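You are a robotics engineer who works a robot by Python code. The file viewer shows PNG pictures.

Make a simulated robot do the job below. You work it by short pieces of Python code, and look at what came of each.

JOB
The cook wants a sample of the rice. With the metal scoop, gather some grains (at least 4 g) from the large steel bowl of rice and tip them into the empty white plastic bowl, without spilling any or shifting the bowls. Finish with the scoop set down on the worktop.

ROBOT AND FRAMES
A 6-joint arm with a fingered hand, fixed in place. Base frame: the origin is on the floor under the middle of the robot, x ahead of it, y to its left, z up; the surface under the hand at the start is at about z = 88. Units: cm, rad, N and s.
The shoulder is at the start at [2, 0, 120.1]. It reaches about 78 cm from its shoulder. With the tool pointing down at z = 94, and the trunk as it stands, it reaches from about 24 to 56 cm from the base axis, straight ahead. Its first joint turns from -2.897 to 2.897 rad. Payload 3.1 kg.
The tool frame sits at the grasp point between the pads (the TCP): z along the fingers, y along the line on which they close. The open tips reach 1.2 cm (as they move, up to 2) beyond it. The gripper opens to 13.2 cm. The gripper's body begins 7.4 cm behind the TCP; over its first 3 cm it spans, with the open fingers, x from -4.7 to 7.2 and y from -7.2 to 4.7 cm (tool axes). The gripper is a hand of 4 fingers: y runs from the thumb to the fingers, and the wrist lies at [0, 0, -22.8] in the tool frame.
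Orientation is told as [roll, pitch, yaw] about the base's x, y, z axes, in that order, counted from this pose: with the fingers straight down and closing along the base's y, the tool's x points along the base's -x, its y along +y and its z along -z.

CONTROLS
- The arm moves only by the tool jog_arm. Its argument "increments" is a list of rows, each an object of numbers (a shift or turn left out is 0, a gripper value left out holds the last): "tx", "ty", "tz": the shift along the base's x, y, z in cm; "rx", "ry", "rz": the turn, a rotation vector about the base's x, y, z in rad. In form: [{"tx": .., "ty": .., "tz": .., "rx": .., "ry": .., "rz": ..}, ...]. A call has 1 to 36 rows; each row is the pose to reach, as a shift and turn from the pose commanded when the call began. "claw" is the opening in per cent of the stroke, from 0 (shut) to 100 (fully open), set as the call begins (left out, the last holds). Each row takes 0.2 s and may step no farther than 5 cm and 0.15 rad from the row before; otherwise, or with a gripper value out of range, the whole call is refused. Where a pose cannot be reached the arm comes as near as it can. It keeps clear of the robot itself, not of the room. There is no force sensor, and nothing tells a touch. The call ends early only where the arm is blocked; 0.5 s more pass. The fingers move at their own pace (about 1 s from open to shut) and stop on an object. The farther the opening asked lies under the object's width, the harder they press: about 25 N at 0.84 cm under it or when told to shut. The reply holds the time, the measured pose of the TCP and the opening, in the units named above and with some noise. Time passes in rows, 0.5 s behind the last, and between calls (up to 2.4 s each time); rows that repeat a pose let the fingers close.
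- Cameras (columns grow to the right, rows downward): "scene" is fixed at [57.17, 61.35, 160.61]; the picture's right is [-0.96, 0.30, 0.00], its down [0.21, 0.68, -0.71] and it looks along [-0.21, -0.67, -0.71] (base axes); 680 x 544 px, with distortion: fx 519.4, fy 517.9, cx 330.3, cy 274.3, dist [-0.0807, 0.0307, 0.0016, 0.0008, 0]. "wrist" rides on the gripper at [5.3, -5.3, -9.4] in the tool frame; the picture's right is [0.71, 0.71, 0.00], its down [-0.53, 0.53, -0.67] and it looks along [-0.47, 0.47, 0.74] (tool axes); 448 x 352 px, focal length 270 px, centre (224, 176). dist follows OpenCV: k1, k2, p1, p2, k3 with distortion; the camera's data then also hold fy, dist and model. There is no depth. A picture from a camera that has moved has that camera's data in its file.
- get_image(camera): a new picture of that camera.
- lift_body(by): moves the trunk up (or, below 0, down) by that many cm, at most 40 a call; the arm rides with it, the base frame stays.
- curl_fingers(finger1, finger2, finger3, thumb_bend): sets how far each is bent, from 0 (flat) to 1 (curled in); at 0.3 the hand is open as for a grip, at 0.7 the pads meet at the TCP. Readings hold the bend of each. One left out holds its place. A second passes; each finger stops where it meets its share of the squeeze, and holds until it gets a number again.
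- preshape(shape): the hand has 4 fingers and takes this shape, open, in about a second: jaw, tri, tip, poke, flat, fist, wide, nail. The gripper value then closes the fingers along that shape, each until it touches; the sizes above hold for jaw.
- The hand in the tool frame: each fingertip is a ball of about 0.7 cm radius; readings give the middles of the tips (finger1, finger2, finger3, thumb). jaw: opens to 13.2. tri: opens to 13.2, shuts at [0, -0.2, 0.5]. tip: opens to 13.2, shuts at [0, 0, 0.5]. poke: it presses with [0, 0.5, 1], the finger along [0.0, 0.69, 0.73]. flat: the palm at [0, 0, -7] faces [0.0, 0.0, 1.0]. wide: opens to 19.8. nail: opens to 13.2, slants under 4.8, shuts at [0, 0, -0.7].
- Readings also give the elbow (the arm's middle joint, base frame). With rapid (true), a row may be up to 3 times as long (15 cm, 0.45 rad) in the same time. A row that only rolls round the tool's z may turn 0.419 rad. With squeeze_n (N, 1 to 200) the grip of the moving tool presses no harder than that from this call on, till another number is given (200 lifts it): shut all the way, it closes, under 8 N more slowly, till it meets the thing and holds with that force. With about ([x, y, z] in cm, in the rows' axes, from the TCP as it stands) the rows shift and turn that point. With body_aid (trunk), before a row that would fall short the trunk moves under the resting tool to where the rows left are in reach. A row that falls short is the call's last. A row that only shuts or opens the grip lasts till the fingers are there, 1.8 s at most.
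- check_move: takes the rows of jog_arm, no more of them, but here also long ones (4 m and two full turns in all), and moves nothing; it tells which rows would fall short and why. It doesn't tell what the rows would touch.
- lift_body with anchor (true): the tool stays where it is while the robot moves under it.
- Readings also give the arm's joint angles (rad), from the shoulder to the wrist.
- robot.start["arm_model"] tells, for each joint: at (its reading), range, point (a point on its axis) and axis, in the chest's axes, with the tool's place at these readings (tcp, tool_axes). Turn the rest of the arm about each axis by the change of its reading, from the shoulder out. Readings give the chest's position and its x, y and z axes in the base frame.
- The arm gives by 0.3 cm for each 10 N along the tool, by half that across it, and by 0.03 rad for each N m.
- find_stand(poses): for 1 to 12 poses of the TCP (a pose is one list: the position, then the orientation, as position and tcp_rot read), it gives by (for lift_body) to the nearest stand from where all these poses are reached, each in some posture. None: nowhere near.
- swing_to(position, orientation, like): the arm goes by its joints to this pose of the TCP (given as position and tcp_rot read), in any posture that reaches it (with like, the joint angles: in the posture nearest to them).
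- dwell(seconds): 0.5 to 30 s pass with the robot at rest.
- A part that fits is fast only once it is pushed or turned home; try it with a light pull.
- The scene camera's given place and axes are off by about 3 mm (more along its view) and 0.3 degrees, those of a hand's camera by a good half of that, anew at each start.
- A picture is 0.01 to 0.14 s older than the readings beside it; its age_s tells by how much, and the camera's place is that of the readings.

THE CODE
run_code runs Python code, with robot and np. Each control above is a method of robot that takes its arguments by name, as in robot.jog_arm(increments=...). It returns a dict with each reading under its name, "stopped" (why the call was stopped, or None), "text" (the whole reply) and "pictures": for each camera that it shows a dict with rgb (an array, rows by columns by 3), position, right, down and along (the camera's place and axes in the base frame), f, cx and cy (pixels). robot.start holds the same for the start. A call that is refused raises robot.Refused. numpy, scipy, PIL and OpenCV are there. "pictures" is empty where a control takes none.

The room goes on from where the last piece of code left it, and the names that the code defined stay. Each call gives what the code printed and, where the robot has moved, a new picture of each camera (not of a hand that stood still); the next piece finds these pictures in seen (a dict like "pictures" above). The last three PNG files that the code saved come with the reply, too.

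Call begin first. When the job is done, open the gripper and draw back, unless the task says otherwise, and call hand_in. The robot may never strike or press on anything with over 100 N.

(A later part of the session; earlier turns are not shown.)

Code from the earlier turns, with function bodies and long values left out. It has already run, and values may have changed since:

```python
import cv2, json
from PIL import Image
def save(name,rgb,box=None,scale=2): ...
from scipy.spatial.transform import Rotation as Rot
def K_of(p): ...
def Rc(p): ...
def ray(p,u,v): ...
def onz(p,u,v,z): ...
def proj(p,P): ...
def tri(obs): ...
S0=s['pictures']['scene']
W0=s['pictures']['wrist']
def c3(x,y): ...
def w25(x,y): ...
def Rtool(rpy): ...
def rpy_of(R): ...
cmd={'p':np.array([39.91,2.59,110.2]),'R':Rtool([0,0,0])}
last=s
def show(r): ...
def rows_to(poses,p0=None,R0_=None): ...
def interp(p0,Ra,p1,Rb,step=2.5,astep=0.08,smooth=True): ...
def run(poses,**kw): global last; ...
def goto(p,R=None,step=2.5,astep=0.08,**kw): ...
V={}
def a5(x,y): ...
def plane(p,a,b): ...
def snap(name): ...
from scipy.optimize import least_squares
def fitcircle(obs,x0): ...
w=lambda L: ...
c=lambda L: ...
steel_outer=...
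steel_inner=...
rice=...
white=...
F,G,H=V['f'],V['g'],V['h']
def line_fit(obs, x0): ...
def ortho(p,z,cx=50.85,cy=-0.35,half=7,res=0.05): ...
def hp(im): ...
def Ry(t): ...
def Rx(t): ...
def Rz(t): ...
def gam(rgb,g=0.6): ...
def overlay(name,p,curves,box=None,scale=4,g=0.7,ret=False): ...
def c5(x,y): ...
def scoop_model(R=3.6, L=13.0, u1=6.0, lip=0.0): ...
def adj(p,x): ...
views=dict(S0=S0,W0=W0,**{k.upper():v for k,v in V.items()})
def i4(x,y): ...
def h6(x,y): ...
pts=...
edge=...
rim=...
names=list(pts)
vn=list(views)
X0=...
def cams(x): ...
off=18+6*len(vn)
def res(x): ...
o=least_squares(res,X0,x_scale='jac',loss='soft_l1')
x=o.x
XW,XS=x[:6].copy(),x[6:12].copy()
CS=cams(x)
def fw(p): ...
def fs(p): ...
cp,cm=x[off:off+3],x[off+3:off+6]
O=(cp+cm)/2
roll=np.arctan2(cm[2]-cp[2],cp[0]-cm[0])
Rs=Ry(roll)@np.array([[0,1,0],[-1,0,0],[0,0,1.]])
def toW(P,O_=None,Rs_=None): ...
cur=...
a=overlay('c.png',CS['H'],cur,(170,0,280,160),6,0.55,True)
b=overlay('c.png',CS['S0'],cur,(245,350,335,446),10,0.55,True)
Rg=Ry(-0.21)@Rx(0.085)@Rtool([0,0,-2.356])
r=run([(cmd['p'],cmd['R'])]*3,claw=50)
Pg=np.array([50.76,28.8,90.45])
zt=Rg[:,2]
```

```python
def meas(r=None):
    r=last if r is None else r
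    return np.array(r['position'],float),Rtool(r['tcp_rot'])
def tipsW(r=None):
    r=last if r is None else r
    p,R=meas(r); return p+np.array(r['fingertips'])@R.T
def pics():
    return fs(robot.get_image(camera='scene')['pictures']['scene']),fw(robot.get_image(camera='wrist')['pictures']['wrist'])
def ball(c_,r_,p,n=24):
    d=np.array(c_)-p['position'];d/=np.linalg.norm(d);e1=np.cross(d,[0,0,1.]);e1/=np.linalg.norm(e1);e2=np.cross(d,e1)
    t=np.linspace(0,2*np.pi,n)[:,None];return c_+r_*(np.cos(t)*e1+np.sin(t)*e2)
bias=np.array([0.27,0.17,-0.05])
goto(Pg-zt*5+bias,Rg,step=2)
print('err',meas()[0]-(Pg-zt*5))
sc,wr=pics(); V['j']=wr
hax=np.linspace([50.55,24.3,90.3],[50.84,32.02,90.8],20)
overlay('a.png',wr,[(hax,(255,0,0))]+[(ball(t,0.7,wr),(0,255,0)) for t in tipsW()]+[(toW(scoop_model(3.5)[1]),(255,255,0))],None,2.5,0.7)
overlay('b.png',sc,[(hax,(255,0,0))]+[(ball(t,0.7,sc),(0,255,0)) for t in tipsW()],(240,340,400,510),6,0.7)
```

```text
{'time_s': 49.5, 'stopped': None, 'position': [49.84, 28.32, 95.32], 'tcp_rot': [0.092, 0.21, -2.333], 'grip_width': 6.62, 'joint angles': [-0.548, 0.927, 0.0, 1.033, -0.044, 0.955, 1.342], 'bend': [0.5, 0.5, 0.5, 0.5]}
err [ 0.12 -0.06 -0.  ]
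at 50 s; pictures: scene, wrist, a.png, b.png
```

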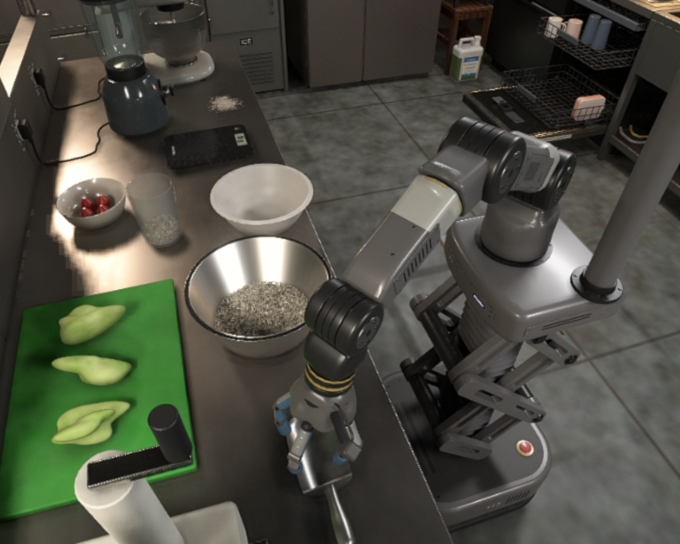

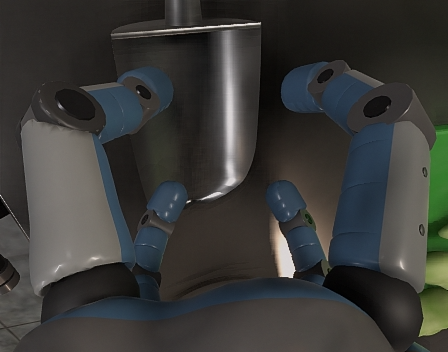

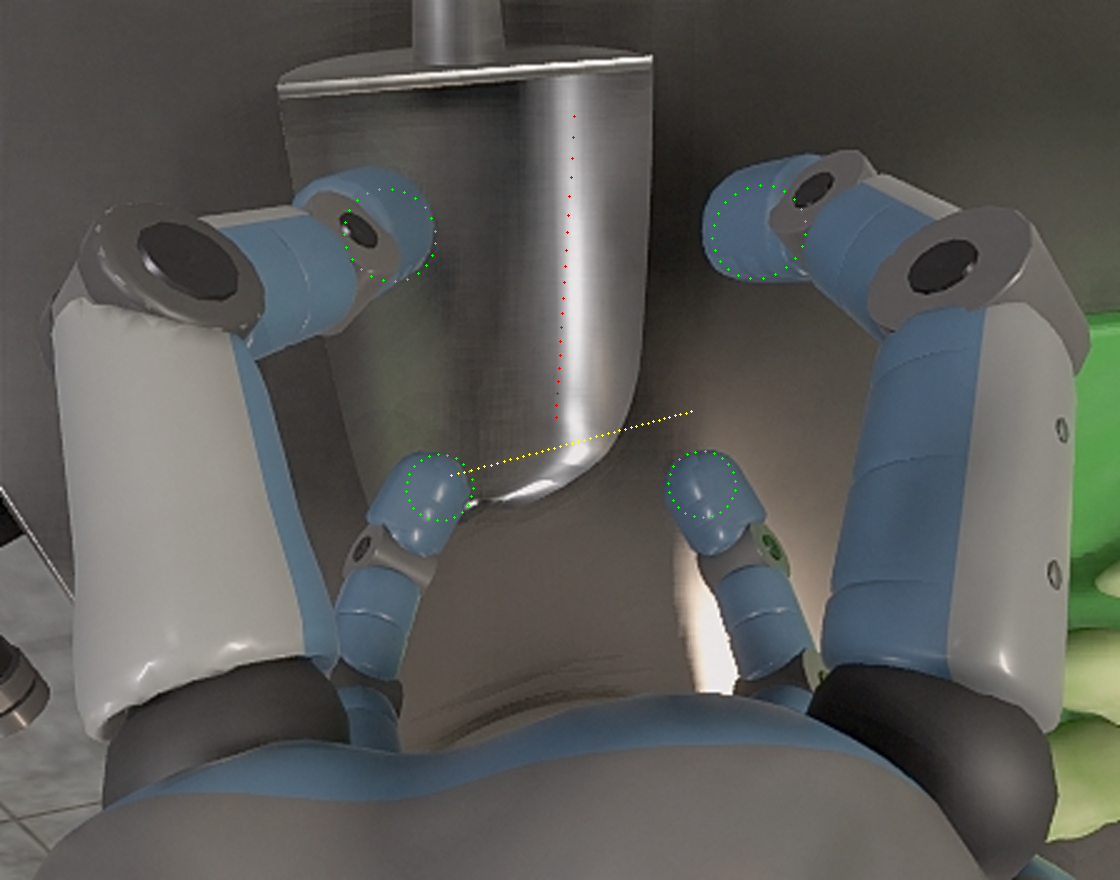

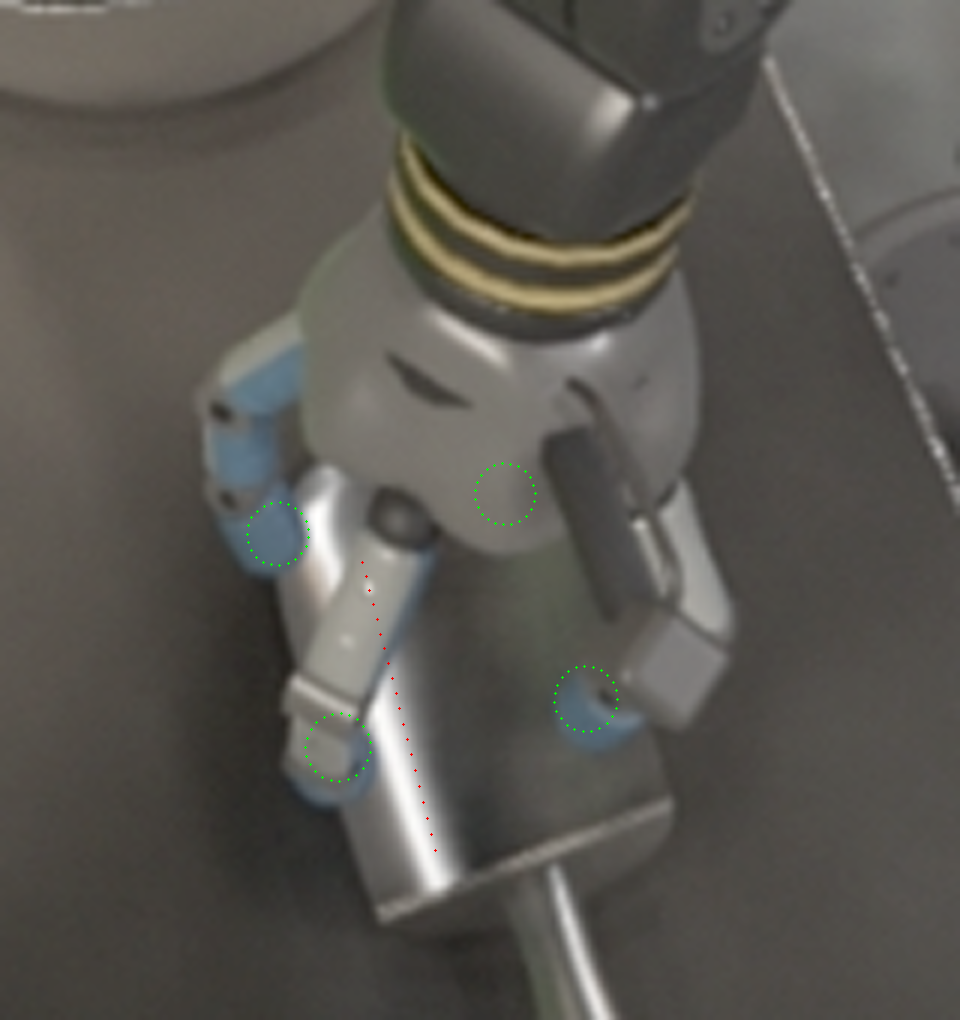

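```python
sc0,wr0=sc,wr
goto(cmd['p']-zt*9,step=2)
robot.dwell(seconds=1.5)
sc,wr=pics(); V['k']=wr
d=np.abs(cv2.GaussianBlur(sc['rgb'],(0,0),1).astype(int)-cv2.GaussianBlur(S0['rgb'],(0,0),1).astype(int)).max(2)
save('a.png',np.clip(d*4,0,255).astype(np.uint8),None,1.5)
save('b.png',gam(sc['rgb'],0.7),(220,380,420,544),5)
save('c.png',gam(wr['rgb'],0.7),None,2.5)
```

```text
{'time_s': 51.5, 'stopped': None, 'position': [47.89, 27.8, 104.24], 'tcp_rot': [0.092, 0.21, -2.333], 'grip_width': 6.62, 'joint angles': [-0.559, 0.744, 0.0, 1.031, -0.042, 1.14, 1.344], 'bend': [0.5, 0.5, 0.5, 0.5]}
at 53 s; pictures: scene, wrist, a.png, b.png, c.png
```

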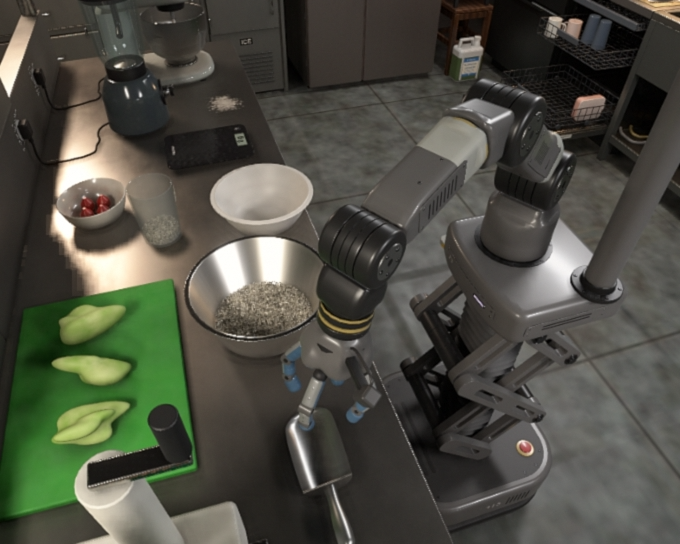

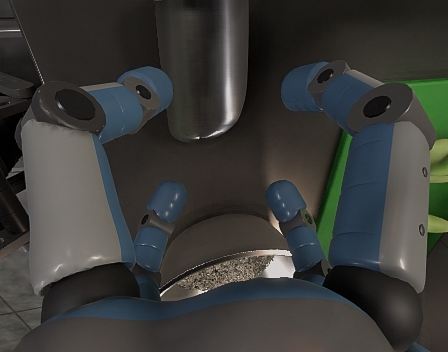

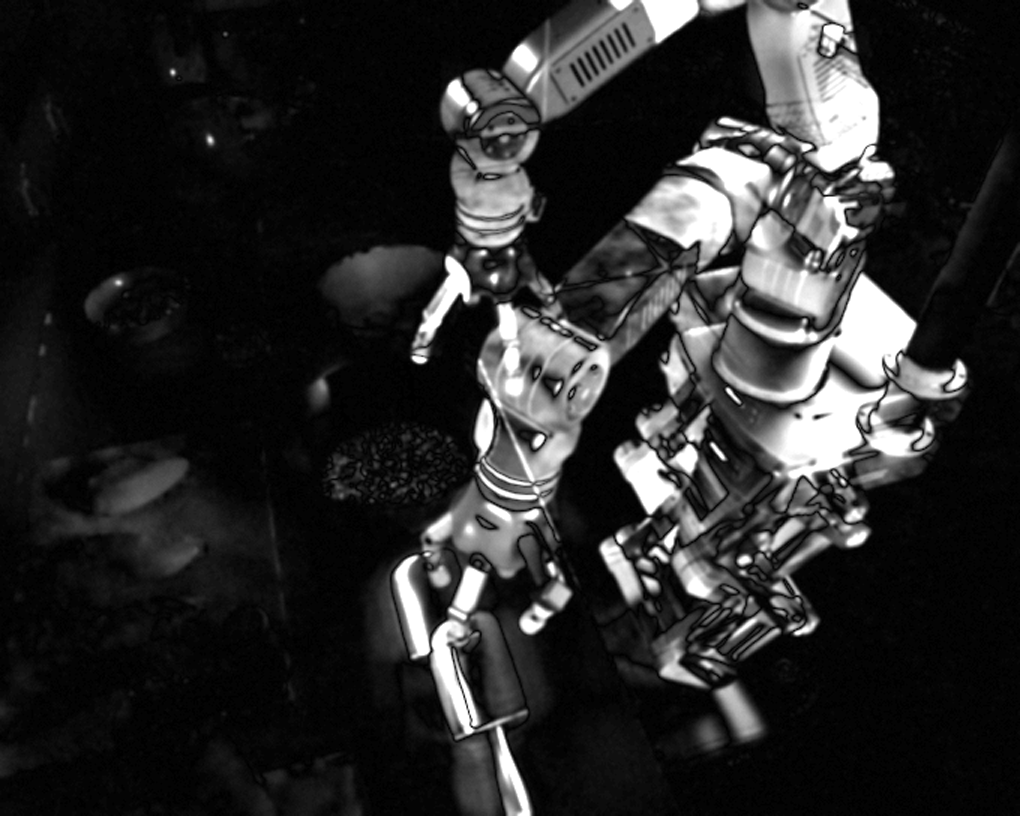

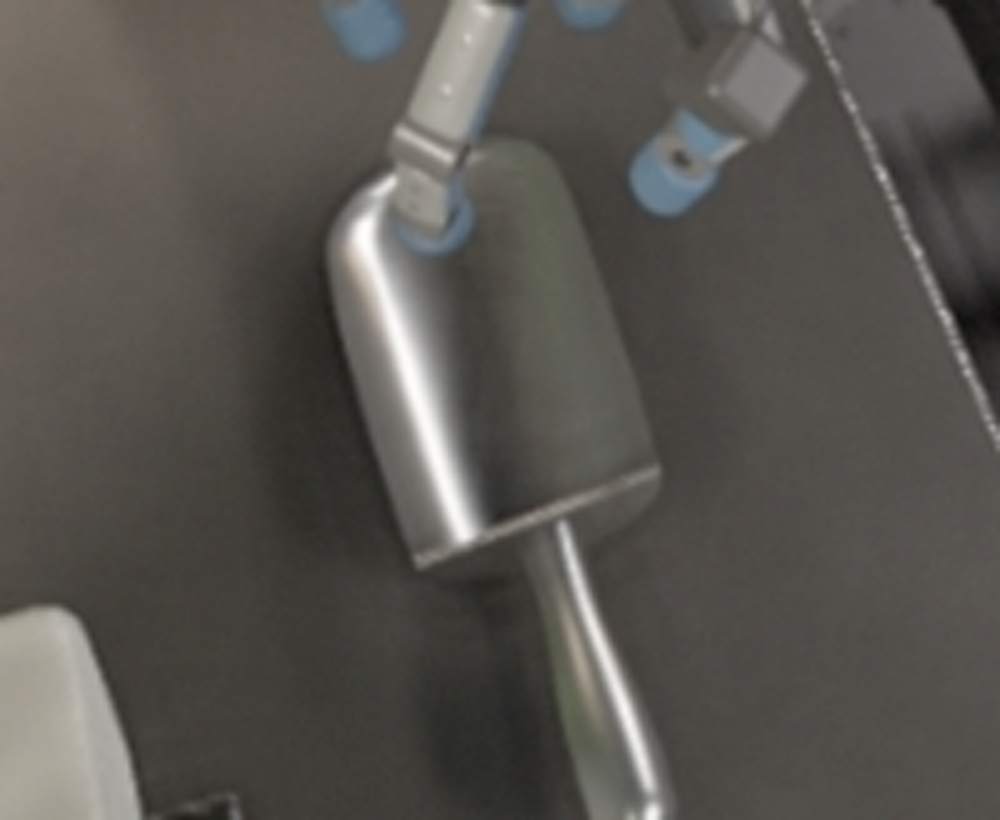

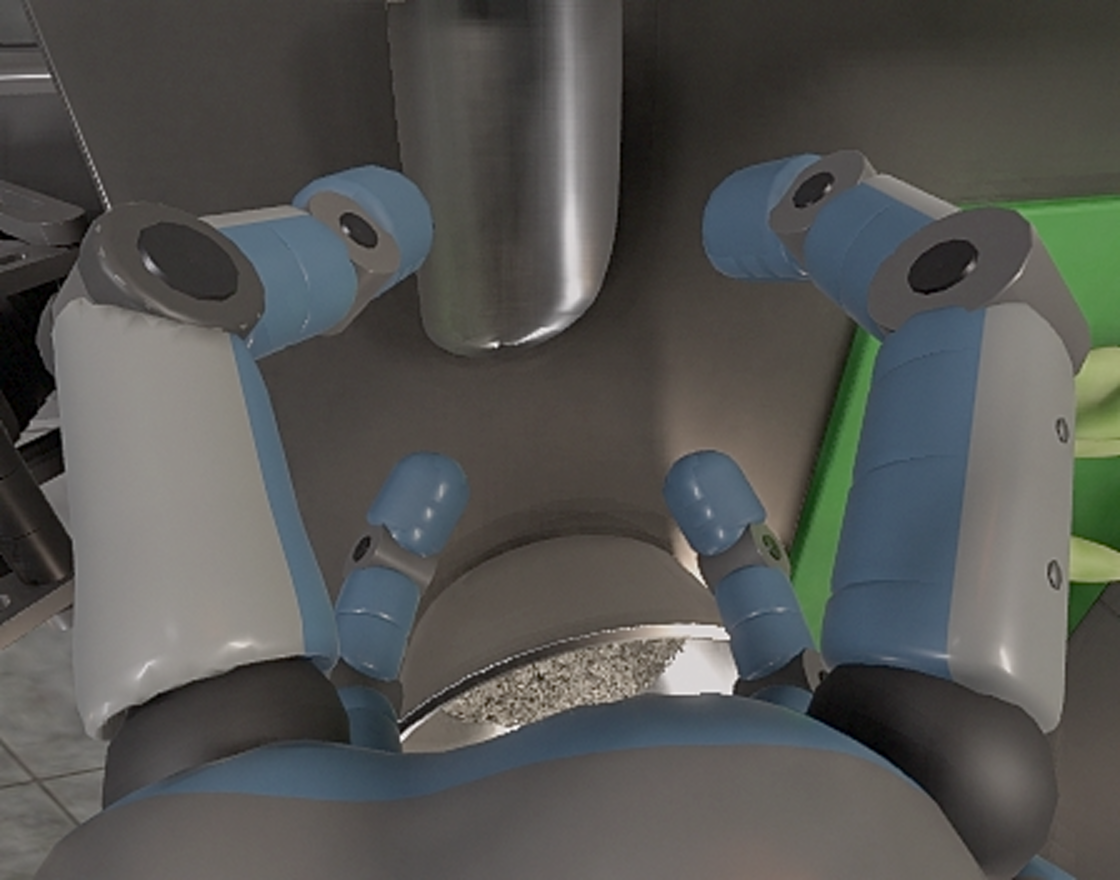

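```python
def b5(x,y): return 220+(x+.5)/5-.5,380+(y+.5)/5-.5
J=V['j'];K=V['k']
cp2,e1=tri([(sc,*b5(416,566)),(J,*w25(652,60))]);cm2,e2=tri([(sc,*b5(660,469)),(J,*w25(279,91))])
tip2,e3=tri([(K,*w25(500,347)),(J,*w25(483,502))])
print(cp2,e1,cm2,e2,tip2,e3)
print(onz(sc,*b5(416,566),90.63),onz(sc,*b5(660,469),92.06),onz(K,*w25(500,347),88.49),onz(J,*w25(483,502),88.49))
print('ball',onz(sc,*b5(632,795),90.8))
O2=(cp2+cm2)/2; print(O2-O)
Pg2=Pg+np.array([O2[0]-O[0],O2[1]-O[1],0])
print(Pg2,np.hypot(*Pg2[:2]))
for t in (0.21,0.26,0.3,0.35,0.4,0.45):
  for px in (0.085,0.16):
    Rt=Ry(-t)@Rx(px)@Rtool([0,0,-2.356]); z_=Rt[:,2]
    print(t,px,robot.check_move(increments=rows_to([(Pg2+bias-z_*8,Rt),(Pg2+bias-z_*4,Rt),(Pg2+bias,Rt)]))['text'][:330])
```

```text
[52.48 32.97 90.42] [0.07, 0.07] [45.41 32.74 91.33] [0.02, 0.02] [48.52 19.74 88.28] [0.03, 0.03]
[52.46 33.12 90.63] [45.55 33.04 92.06] [48.53 19.85 88.49] [48.47 19.94 88.49]
ball [48.76 40.51 90.8 ]
[-2.    8.67 -0.47]
[48.76 37.47 90.45] 61.49654124572484
0.21 0.085 every row is in reach
fingertips at the last pose, as now bent (base frame): [[51.6, 40.3, 90.8], [51.6, 34.8, 90.3], [46.2, 34.7, 89.1], [46.1, 40.3, 89.6]]
0.21 0.16 every row is in reach
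fingertips at the last pose, as now bent (base frame): [[51.5, 40.3, 91.0], [51.7, 34.8, 90.1], [46.2, 34.8, 88.9], [46.0, 40.3, 89.8]]
0.26 0.085 every row is in reach
fingertips at the last pose, as now bent (base frame): [[51.6, 40.3, 90.9], [51.6, 34.8, 90.5], [46.2, 34.7, 89.0], [46.1, 40.3, 89.5]]
0.26 0.16 every row is in reach
fingertips at the last pose, as now bent (base frame): [[51.5, 40.3, 91.1], [51.7, 34.8, 90.3], [46.3, 34.8, 88.8], [46.0, 40.3, 89.7]]
0.3 0.085 every row is in reach
fingertips at the last pose, as now bent (base frame): [[51.5, 40.3, 91.0], [51.6, 34.8, 90.6], [46.3, 34.7, 88.9], [46.1, 40.3, 89.4]]
0.3 0.16 every row is in reach
fingertips at the last pose, as now bent (base frame): [[51.5, 40.3, 91.3], [51.7, 34.8, 90.4], [46.3, 34.8, 88.7], [46.1, 40.3, 89.6]]
0.35 0.085 every row is in reach
fingertips at the last pose, as now bent (base frame): [[51.5, 40.3, 91.2], [51.6, 34.8, 90.7], [46.4, 34.7, 88.8], [46.2, 40.3, 89.2]]
0.35 0.16 every row is in reach
fingertips at the last pose, as now bent (base frame): [[51.4, 40.3, 91.4], [51.7, 34.8, 90.5], [46.4, 34.8, 88.6], [46.1, 40.3, 89.4]]
0.4 0.085 every row is in reach
fingertips at the last pose, as now bent (base frame): [[51.5, 40.3, 91.3], [51.6, 34.8, 90.9], [46.5, 34.7, 88.7], [46.3, 40.3, 89.1]]
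0.4 0.16 every row is in reach
fingertips at the last pose, as now bent (base frame): [[51.4, 40.3, 91.5], [51.7, 34.8, 90.7], [46.5, 34.8, 88.5], [46.2, 40.3, 89.3]]
0.45 0.085 every row is in reach
fingertips at the last pose, as now bent (base frame): [[51.4, 40.3, 91.5], [51.6, 34.8, 91.0], [46.5, 34.7, 88.6], [46.3, 40.3, 89.0]]
0.45 0.16 every row is in reach
fingertips at the last pose, as now bent (base frame): [[51.3, 40.3, 91.6], [51.7, 34.8, 90.8], [46.6, 34.8, 88.4], [46.2, 40.3, 89.2]]
at 53 s; pictures: scene, wrist
```

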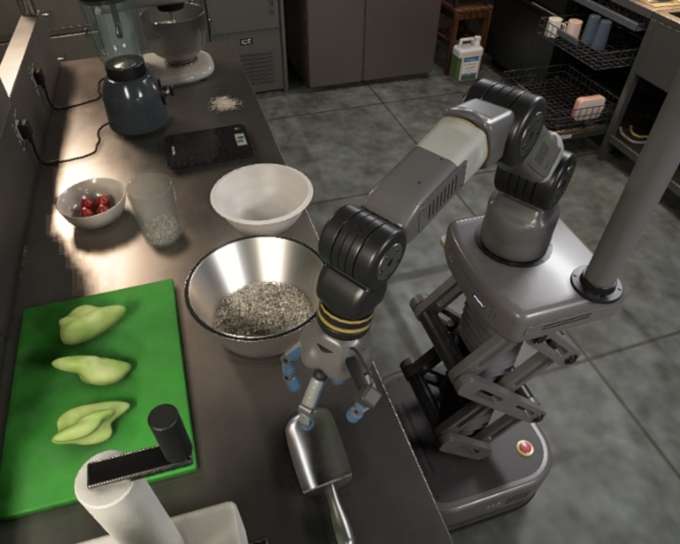

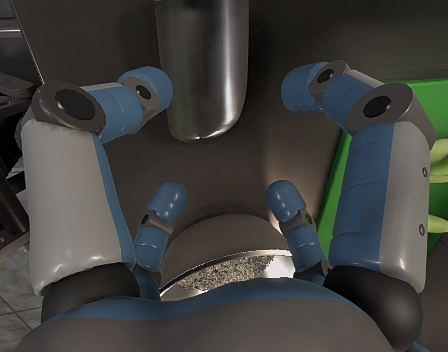

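```python
Rg=Ry(-0.30)@Rx(0.085)@Rtool([0,0,-2.356]); zt=Rg[:,2]
Pg=np.array([48.70,37.55,90.8])
bias=np.array([0.17,0.22,-0.05])
goto(Pg-zt*10+bias,Rg,step=2,claw=44)
goto(Pg-zt*4.5+bias,Rg,step=1.5)
print('err',meas()[0]-(Pg-zt*4.5))
sc,wr=pics(); V['l']=wr
sh=np.array([-1.95,8.85,0])
O2=O+sh
overlay('a.png',wr,[(hax+sh,(255,0,0))]+[(ball(t,0.7,wr),(0,255,0)) for t in tipsW()]+[(toW(scoop_model(3.5)[1],O2),(255,255,0))],None,2.5,0.7)
overlay('b.png',sc,[(hax+sh,(255,0,0))]+[(ball(t,0.7,sc),(0,255,0)) for t in tipsW()],(260,400,420,544),6,0.7)
```

```text
{'time_s': 55.1, 'stopped': None, 'position': [45.62, 36.68, 100.29], 'tcp_rot': [0.16, 0.268, -2.321], 'grip_width': 5.71, 'joint angles': [-0.754, 0.89, 0.0, 0.932, -0.162, 1.044, 1.588], 'bend': [0.53, 0.52, 0.53, 0.53]}
{'time_s': 56.6, 'stopped': None, 'position': [47.31, 37.5, 95.08], 'tcp_rot': [0.158, 0.268, -2.321], 'grip_width': 5.71, 'joint angles': [-0.742, 1.035, 0.0, 0.848, -0.164, 0.983, 1.587], 'bend': [0.53, 0.52, 0.53, 0.53]}
err [-0.06  0.33 -0.  ]
at 57 s; pictures: scene, wrist, a.png, b.png
```

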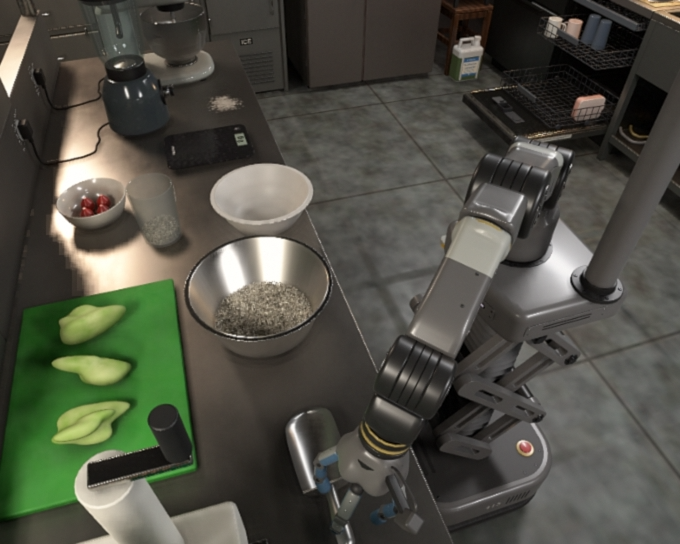

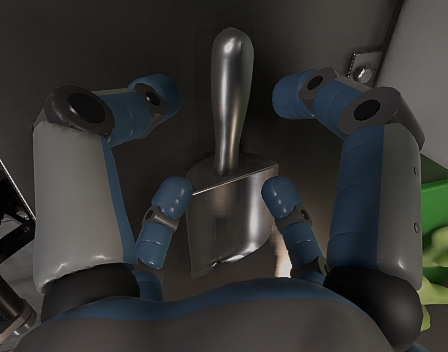

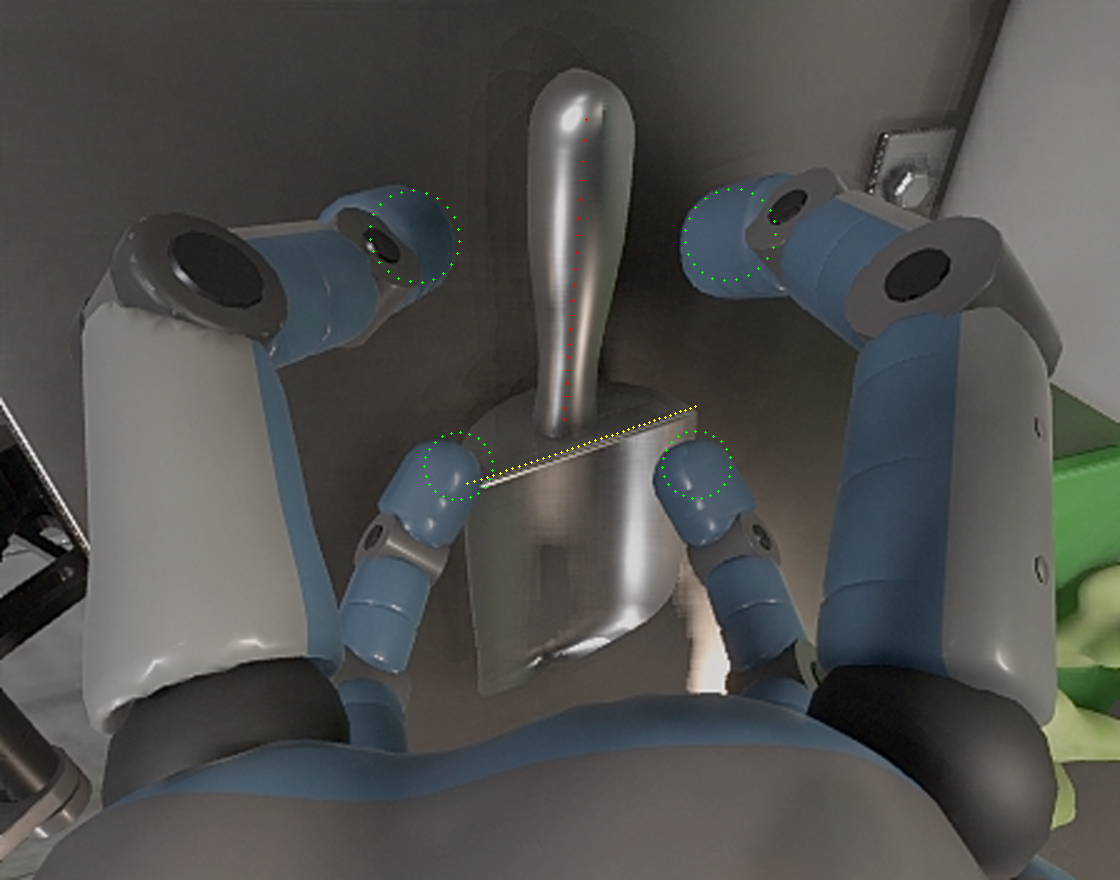

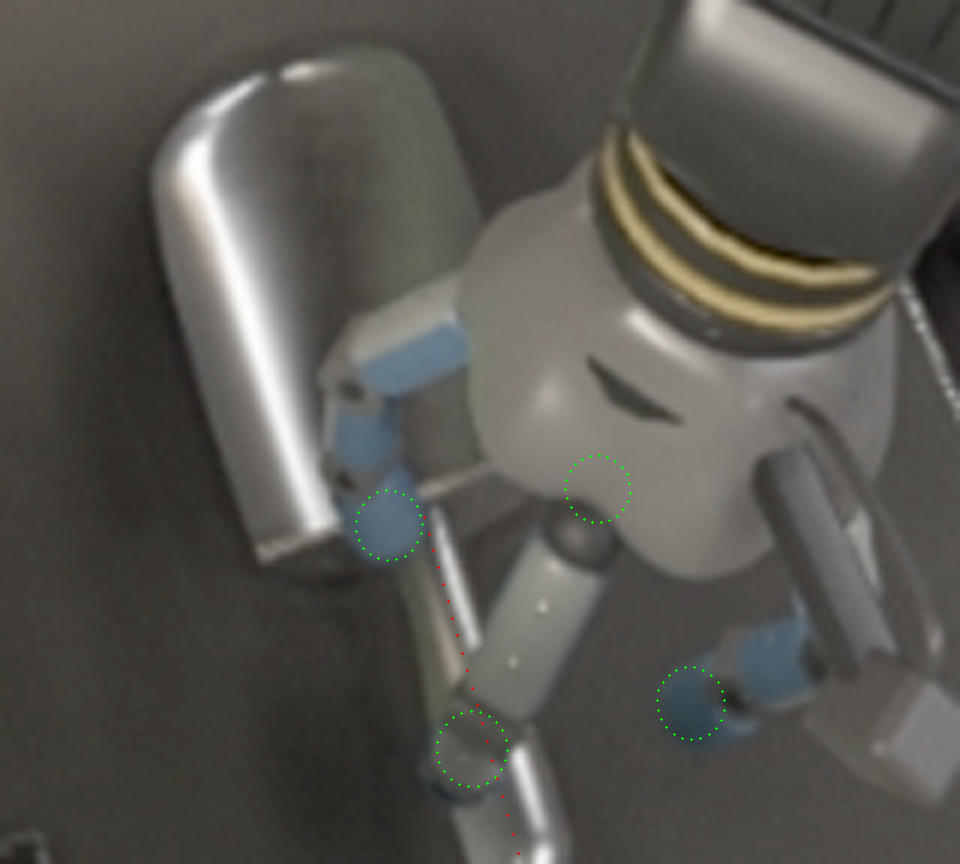

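```python
bias=np.array([0.25,-0.05,-0.05])
goto(Pg+bias,Rg,step=1.0)
print('err',meas()[0]-Pg); print(tipsW())
sc,wr=pics(); V['m']=wr
overlay('a.png',wr,[(hax+sh,(255,0,0))]+[(ball(t,0.7,wr),(0,255,0)) for t in tipsW()]+[(toW(scoop_model(3.5)[1],O2),(255,255,0))],None,2.5,0.7)
overlay('b.png',sc,[(hax+sh,(255,0,0))]+[(ball(t,0.7,sc),(0,255,0)) for t in tipsW()],(260,400,420,544),6,0.7)
```

```text
{'time_s': 58.3, 'stopped': None, 'position': [48.69, 37.27, 90.92], 'tcp_rot': [0.158, 0.268, -2.321], 'grip_width': 5.71, 'joint angles': [-0.723, 1.164, 0.0, 0.752, -0.162, 0.946, 1.571], 'bend': [0.53, 0.52, 0.53, 0.53]}
err [-0.01 -0.28  0.12]
[[51.09 39.83 91.36]
 [51.34 34.8  91.03]
 [46.6  34.78 89.58]
 [46.3  39.79 89.86]]
at 58 s; pictures: scene, wrist, a.png, b.png
```

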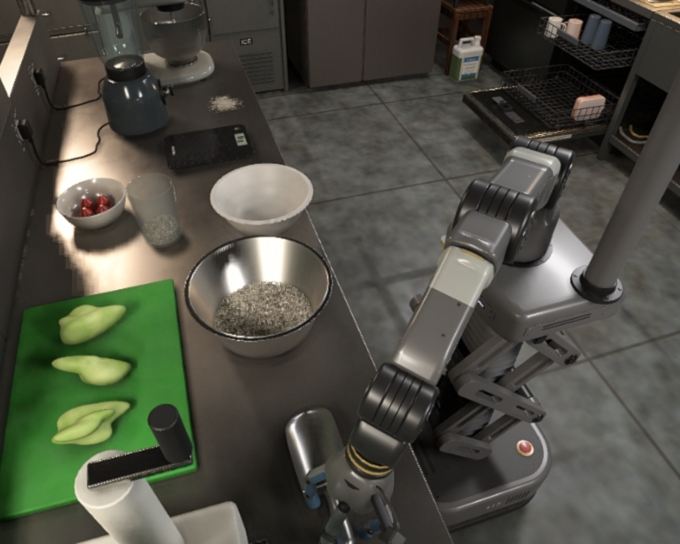

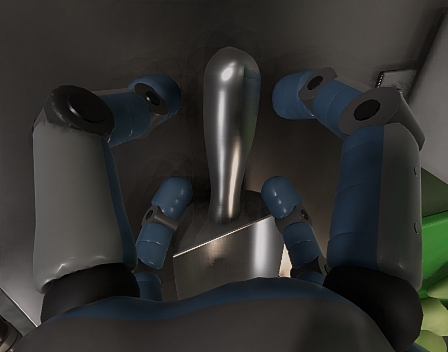

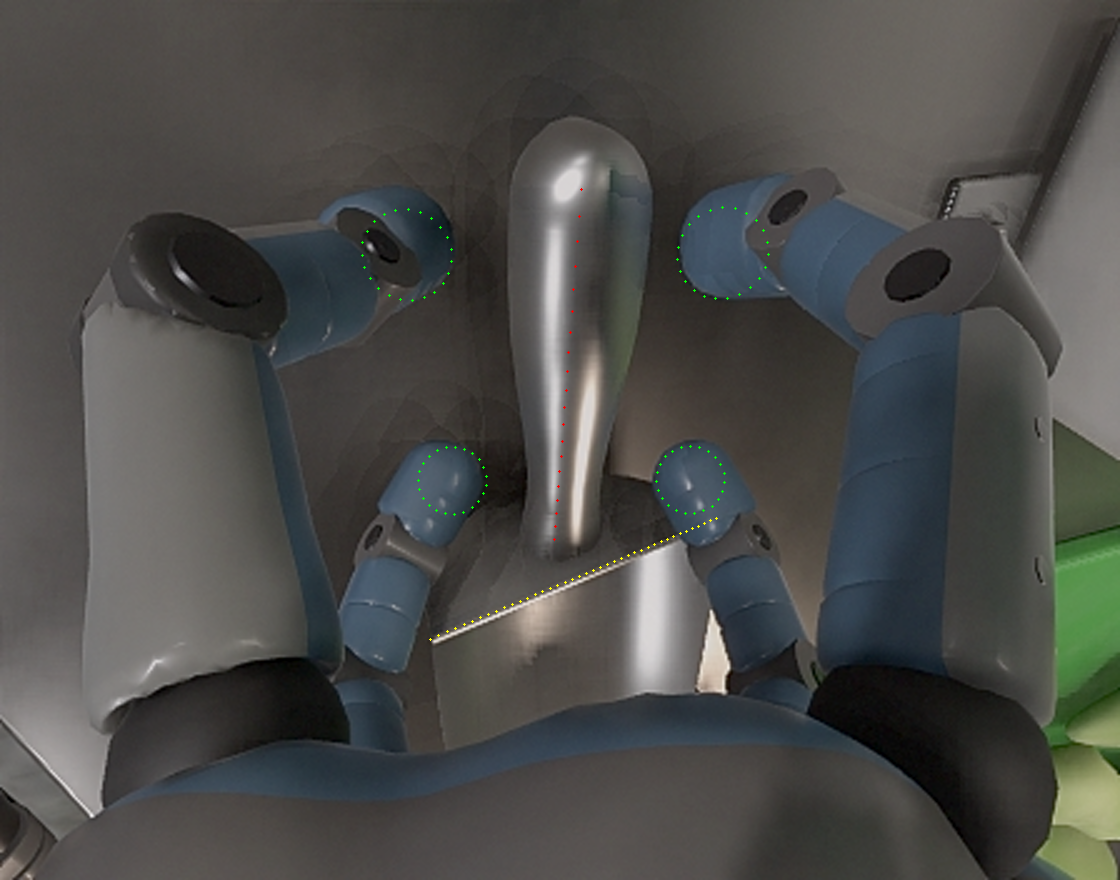

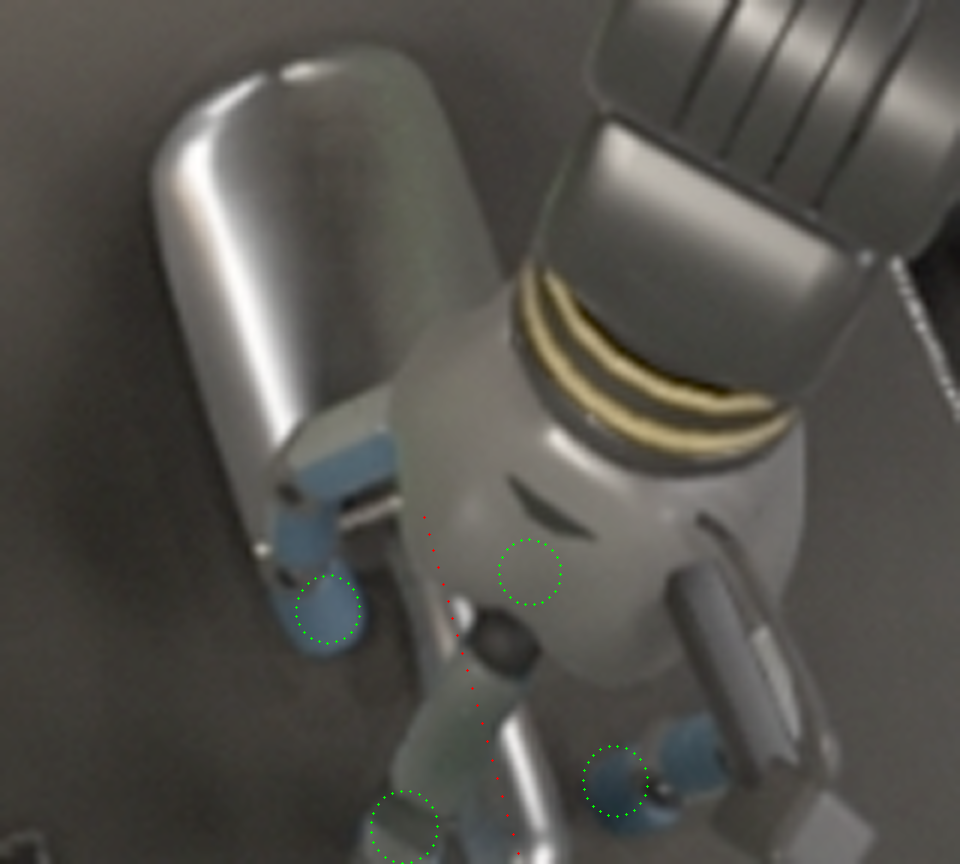

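```python
goto(cmd['p']+[0.15,0.3,-0.15],step=0.3)
pre_sc,pre_wr=pics(); pre_pose=meas()
r=run([(cmd['p'],cmd['R'])]*8,claw=0,squeeze_n=7);print(r['fingertips'])
r=run([(cmd['p'],cmd['R'])]*5,claw=0,squeeze_n=200);print(r['fingertips']);print(r['text'])
sc,wr=pics(); V['n']=wr
overlay('a.png',wr,[(hax+sh,(255,0,0))]+[(ball(t,0.7,wr),(0,255,0)) for t in tipsW()]+[(toW(scoop_model(3.5)[1],O2),(255,255,0))],None,2.5,0.7)
overlay('b.png',sc,[(hax+sh,(255,0,0))]+[(ball(t,0.7,sc),(0,255,0)) for t in tipsW()],(260,400,420,544),6,0.7)
```

```text
{'time_s': 59.0, 'stopped': None, 'position': [48.75, 37.66, 90.7], 'tcp_rot': [0.158, 0.268, -2.321], 'grip_width': 5.71, 'joint angles': [-0.726, 1.189, 0.0, 0.709, -0.161, 0.965, 1.569], 'bend': [0.53, 0.52, 0.53, 0.53]}
{'time_s': 61.6, 'stopped': None, 'position': [48.77, 37.66, 90.7], 'tcp_rot': [0.158, 0.268, -2.321], 'grip_width': 2.82, 'joint angles': [-0.726, 1.187, 0.0, 0.71, -0.161, 0.963, 1.569], 'bend': [0.6, 0.63, 0.63, 0.62]}
[[2.38, 0.03, 0.55], [0.04, 1.89, 0.45], [-1.84, 0.02, 0.38], [-0.04, -2.05, 0.49]]
{'time_s': 62.7, 'stopped': None, 'position': [48.77, 37.66, 90.69], 'tcp_rot': [0.158, 0.27, -2.321], 'grip_width': 2.73, 'joint angles': [-0.724, 1.187, 0.0, 0.712, -0.159, 0.963, 1.569], 'bend': [0.61, 0.64, 0.65, 0.62]}
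[[2.21, 0.03, 0.42], [-0.01, 1.68, 0.39], [-1.74, -0.06, 0.37], [-0.03, -1.72, 0.42]]
time_s: 62.7
position: [48.77, 37.66, 90.69]
tcp_rot: [0.158, 0.27, -2.321]
grip_width: 2.73
shape: jaw
bend: [0.61, 0.64, 0.65, 0.62]
fingertips: [[2.21, 0.03, 0.42], [-0.01, 1.68, 0.39], [-1.74, -0.06, 0.37], [-0.03, -1.72, 0.42]]
joint angles: [-0.724, 1.187, 0.0, 0.712, -0.159, 0.963, 1.569]
elbow: [21.96, 17.72, 118.16]
joints allow a turn about the tool's z of: [1.396, -4.538]
trunk travel left (down, up): [-23.5, 15.1]
chest position: [0.14, 0.13, 110.92]
chest axes: [[1.0, 0.0, -0.0014], [0.0, 1.0, -0.0018], [0.0014, 0.0018, 1.0]]
at 63 s; pictures: scene, wrist, a.png, b.png
```

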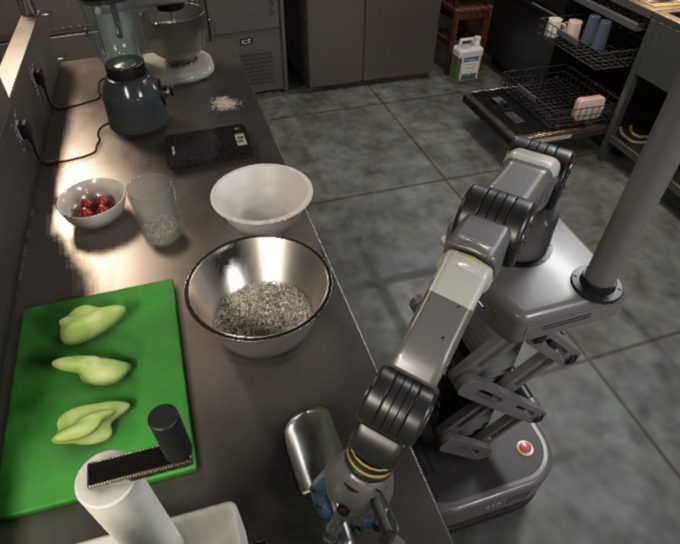

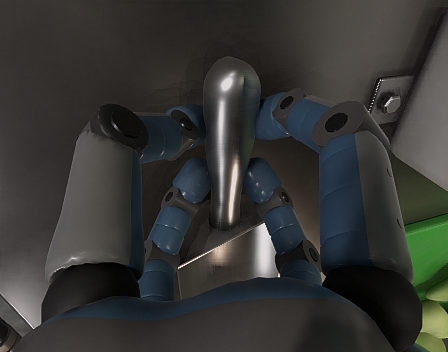

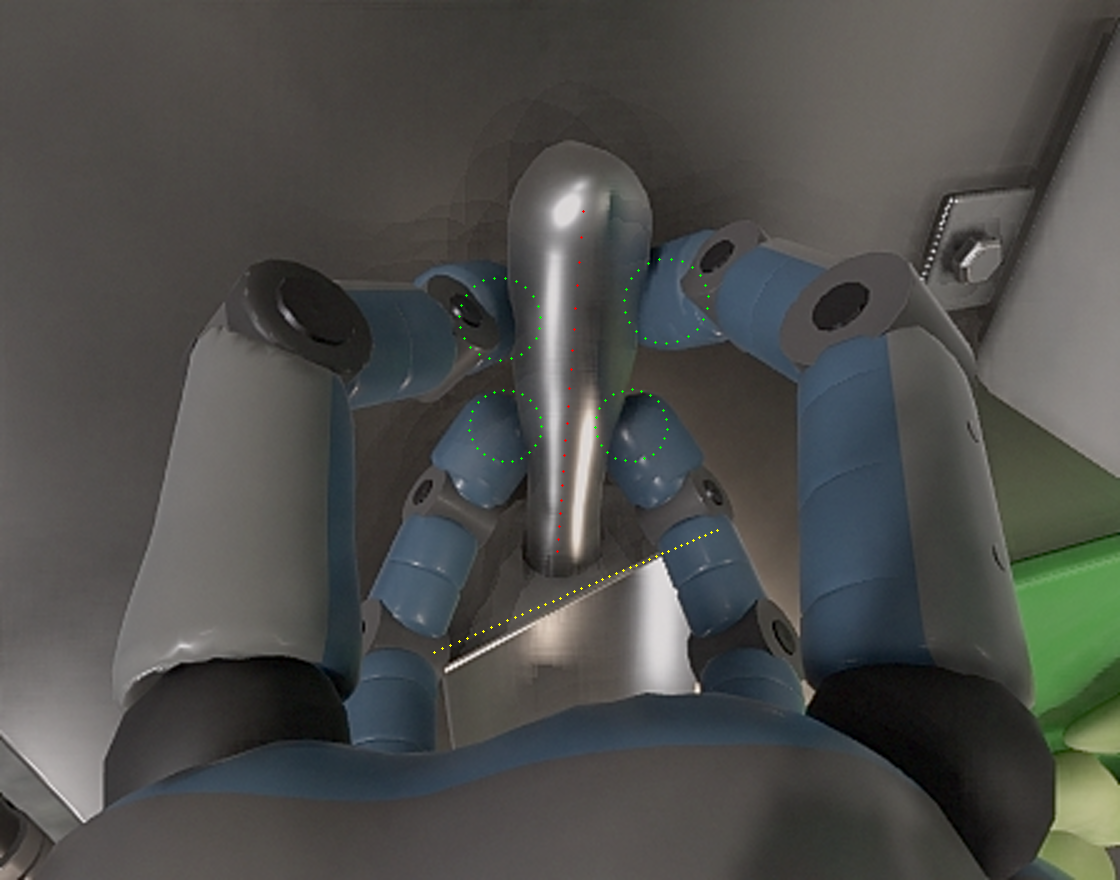

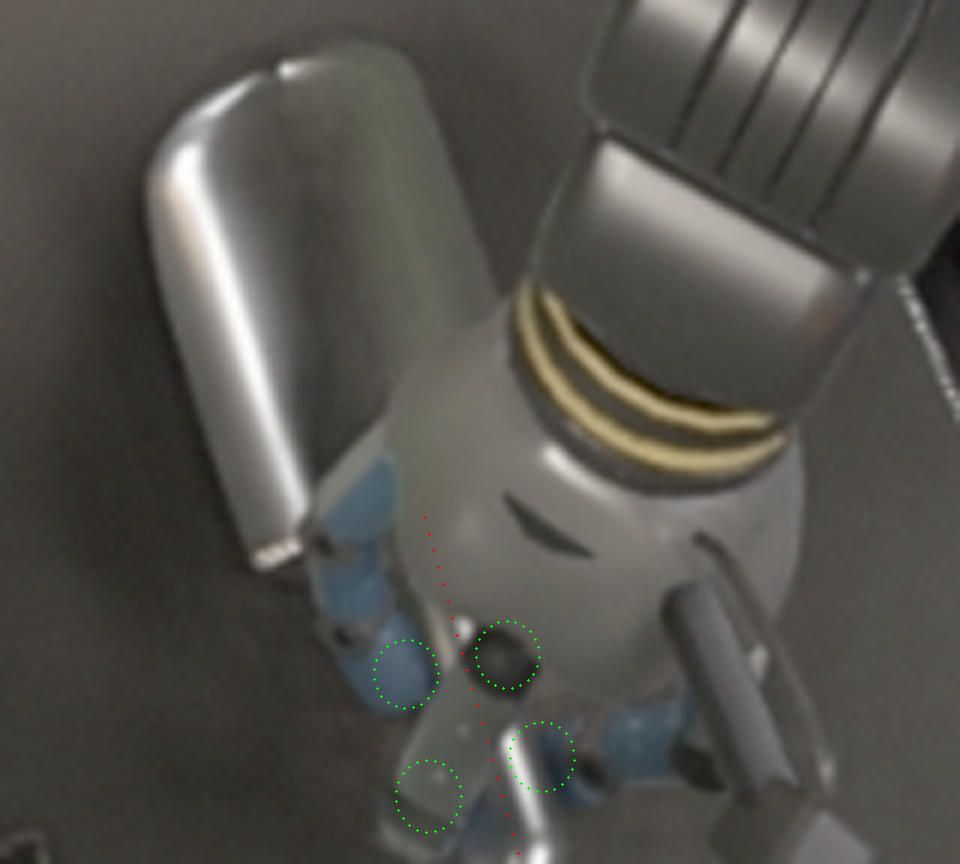

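```python
grasp_pose=meas(); grasp_cmd=(cmd['p'].copy(),cmd['R'].copy()); wr_g=wr
goto(cmd['p']+[-0.5,-0.5,4],step=0.8)
print(last['fingertips'])
sc,wr=pics()
a=cv2.resize(gam(wr_g['rgb'][40:320,130:330],.7),None,fx=3,fy=3,interpolation=cv2.INTER_CUBIC);b=cv2.resize(gam(wr['rgb'][40:320,130:330],.7),None,fx=3,fy=3,interpolation=cv2.INTER_CUBIC)
Image.fromarray(np.concatenate([a,b],1)).save('a.png')
```

```text
{'time_s': 64.8, 'stopped': None, 'position': [48.34, 37.07, 94.76], 'tcp_rot': [0.157, 0.273, -2.322], 'grip_width': 2.77, 'joint angles': [-0.723, 1.075, 0.0, 0.784, -0.154, 1.0, 1.559], 'bend': [0.61, 0.64, 0.65, 0.62]}
[[2.21, 0.03, 0.42], [-0.01, 1.68, 0.39], [-1.74, -0.06, 0.37], [-0.03, -1.72, 0.42]]
at 65 s; pictures: scene, wrist, a.png
```

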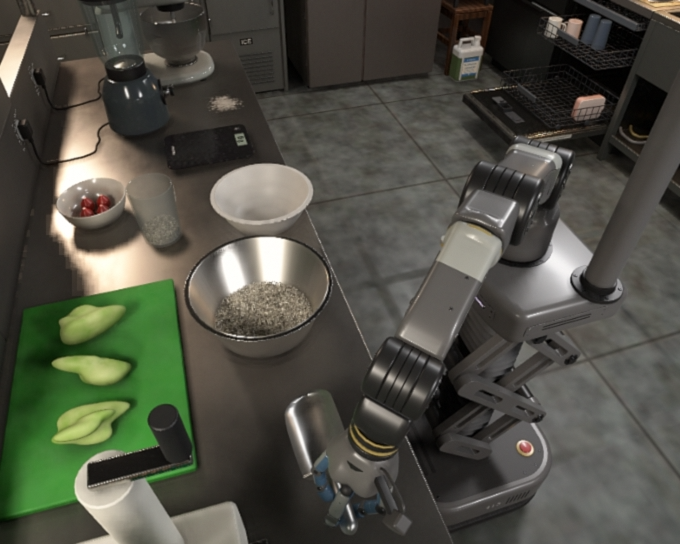

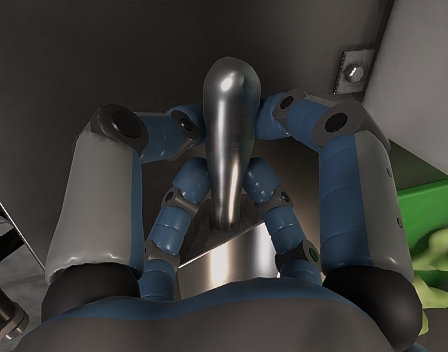

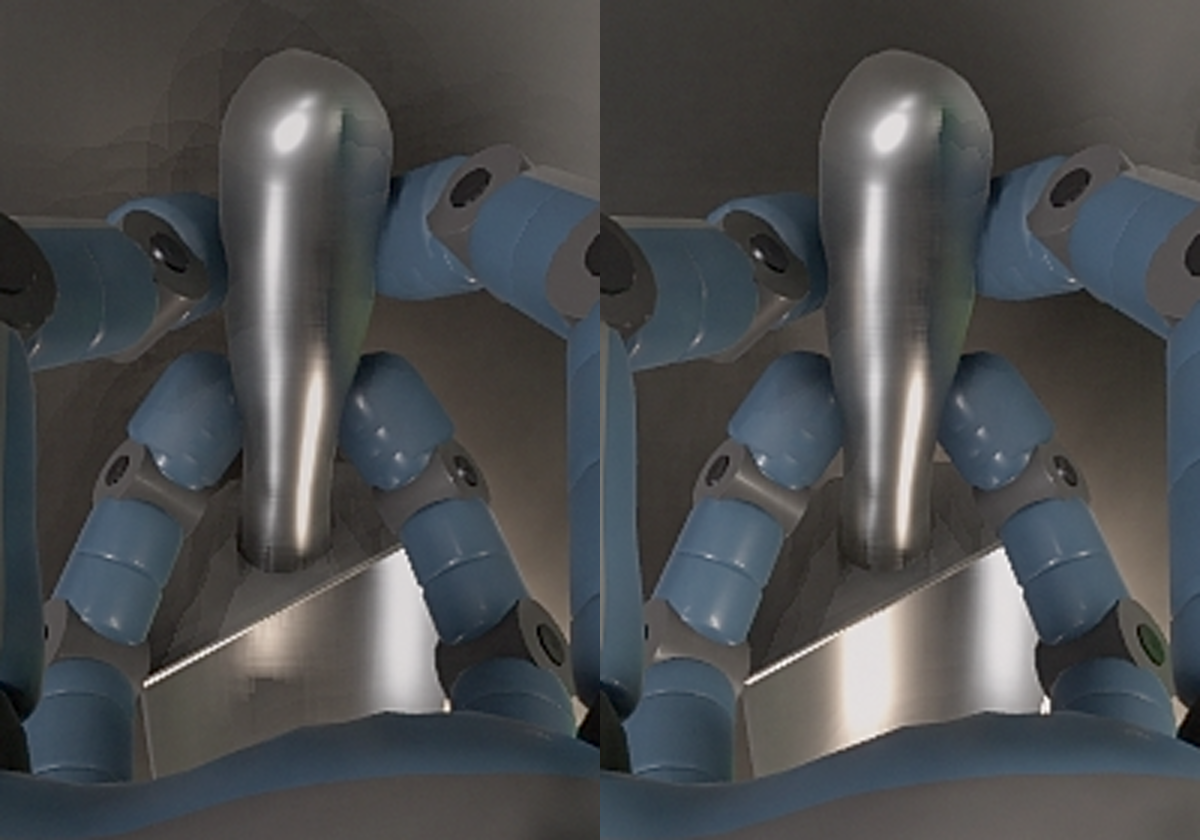

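```python
Bs=np.array([[0,1,0],[-1,0,0],[0,0,1.]])
pg,Rgm=grasp_pose
Og=np.array([49.15,33.0,91.35]); Rsg=Ry(np.radians(15.5))@Bs
IH={'p':Rgm.T@(Og-pg),'R':Rgm.T@Rsg}
TIP=np.array([13.0,0,-2.87])
def Rscoop(psi,th,phi=0):
    return Rz(np.radians(psi))@Rx(np.radians(th))@Ry(np.radians(phi))@Bs
def tool_for(tip,psi,th,phi=0):
    Rs_=Rscoop(psi,th,phi); O_=np.array(tip,float)-Rs_@TIP
    Rt=Rs_@IH['R'].T; return O_-Rt@IH['p'],Rt
def scoop_now(pose=None):
    p,R=meas() if pose is None else pose
    return p+R@IH['p'],R@IH['R']
print(Rscoop(0,30)[:,0],Rscoop(45,0)[:,0])
obs=[]
def look():
    sc,wr=pics(); obs.append((sc,wr,meas())); return sc,wr
goto(cmd['p']+[-3,-4,10],step=2)
goto(*tool_for([46,12,110],0,0));look()
goto(*tool_for([54,20,116],70,0,-10));look()
goto(*tool_for([52,18,106],55,35,0));look()
print('white',fitcircle([(CS['E'],white[0][1]),(CS['S0'],white[1][1])],[48,-26,97,10]))
print('steel in',fitcircle([(CS['D'],steel_inner[0][1]),(CS['E'],steel_inner[1][1])],[51,0,98,12])[0])
print('rice',fitcircle([(CS[n],o[1]) for n,o in zip(['D','E','W0','S0'],rice)],[51,0,91,8])[0])
def show_scoop(ob,model,scale=6,half=70,g=0.65):
    sc,wr,pose=ob; O_,R_=scoop_now(pose)
    cur=[(toW(m,O_,R_),col) for m,col in zip(model,[(255,0,0),(255,0,0),(0,255,0),(255,255,0),(0,255,255),(255,0,255)])]
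    u,v=proj(sc,toW([4,0,-1],O_,R_))[0].astype(int)
    u=int(np.clip(u,half,680-half));v=int(np.clip(v,half,544-half))
    box=(u-half,v-half,u+half,v+half);print(box)
    return overlay('',sc,cur,box,scale,g,True)
for n,ob in zip('abc',obs): Image.fromarray(show_scoop(ob,scoop_model(3.55,13.0,7.3),6,85)).save(n+'.png')
```

```text
[ 0.   -0.87 -0.5 ] [ 0.71 -0.71  0.  ]
{'time_s': 67.1, 'stopped': None, 'position': [45.34, 33.1, 104.48], 'tcp_rot': [0.158, 0.266, -2.322], 'grip_width': 2.77, 'joint angles': [-0.705, 0.73, 0.0, 1.066, -0.145, 1.066, 1.529], 'bend': [0.62, 0.64, 0.65, 0.62]}
{'time_s': 68.8, 'stopped': None, 'position': [45.64, 29.53, 112.17], 'tcp_rot': [0.377, 0.441, -2.244], 'grip_width': 2.77, 'joint angles': [-0.719, 0.429, 0.0, 1.382, -0.387, 0.869, 1.658], 'bend': [0.62, 0.64, 0.65, 0.62]}
{'time_s': 73.9, 'stopped': None, 'position': [36.87, 25.49, 118.18], 'tcp_rot': [0.532, 0.553, -0.949], 'grip_width': 2.78, 'joint angles': [-0.312, 0.093, 0.0, 1.712, 0.749, 1.04, -0.45], 'bend': [0.62, 0.64, 0.65, 0.62]}
{'time_s': 77.0, 'stopped': None, 'position': [40.7, 25.27, 117.96], 'tcp_rot': [-0.207, 0.862, -1.653], 'grip_width': 2.78, 'joint angles': [-0.185, 0.471, 0.0, 1.271, 0.888, 1.463, 0.04], 'bend': [0.62, 0.64, 0.65, 0.62]}
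white (array([ 44.96, -28.61,  95.73,  10.87]), array([-0.01, -0.03, -0.06, -0.07, -0.09, -0.02, -0.09, -0.08,  0.05,  0.1 ,  0.06, -0.26,  0.16,  0.05,  0.26]))
steel in [51.02 -0.42 97.89 11.6 ]
rice [50.95 -0.4  89.15  8.92]
(237, 227, 407, 397)
(248, 203, 418, 373)
(233, 228, 403, 398)
at 77 s; pictures: scene, wrist, a.png, b.png, c.png
```

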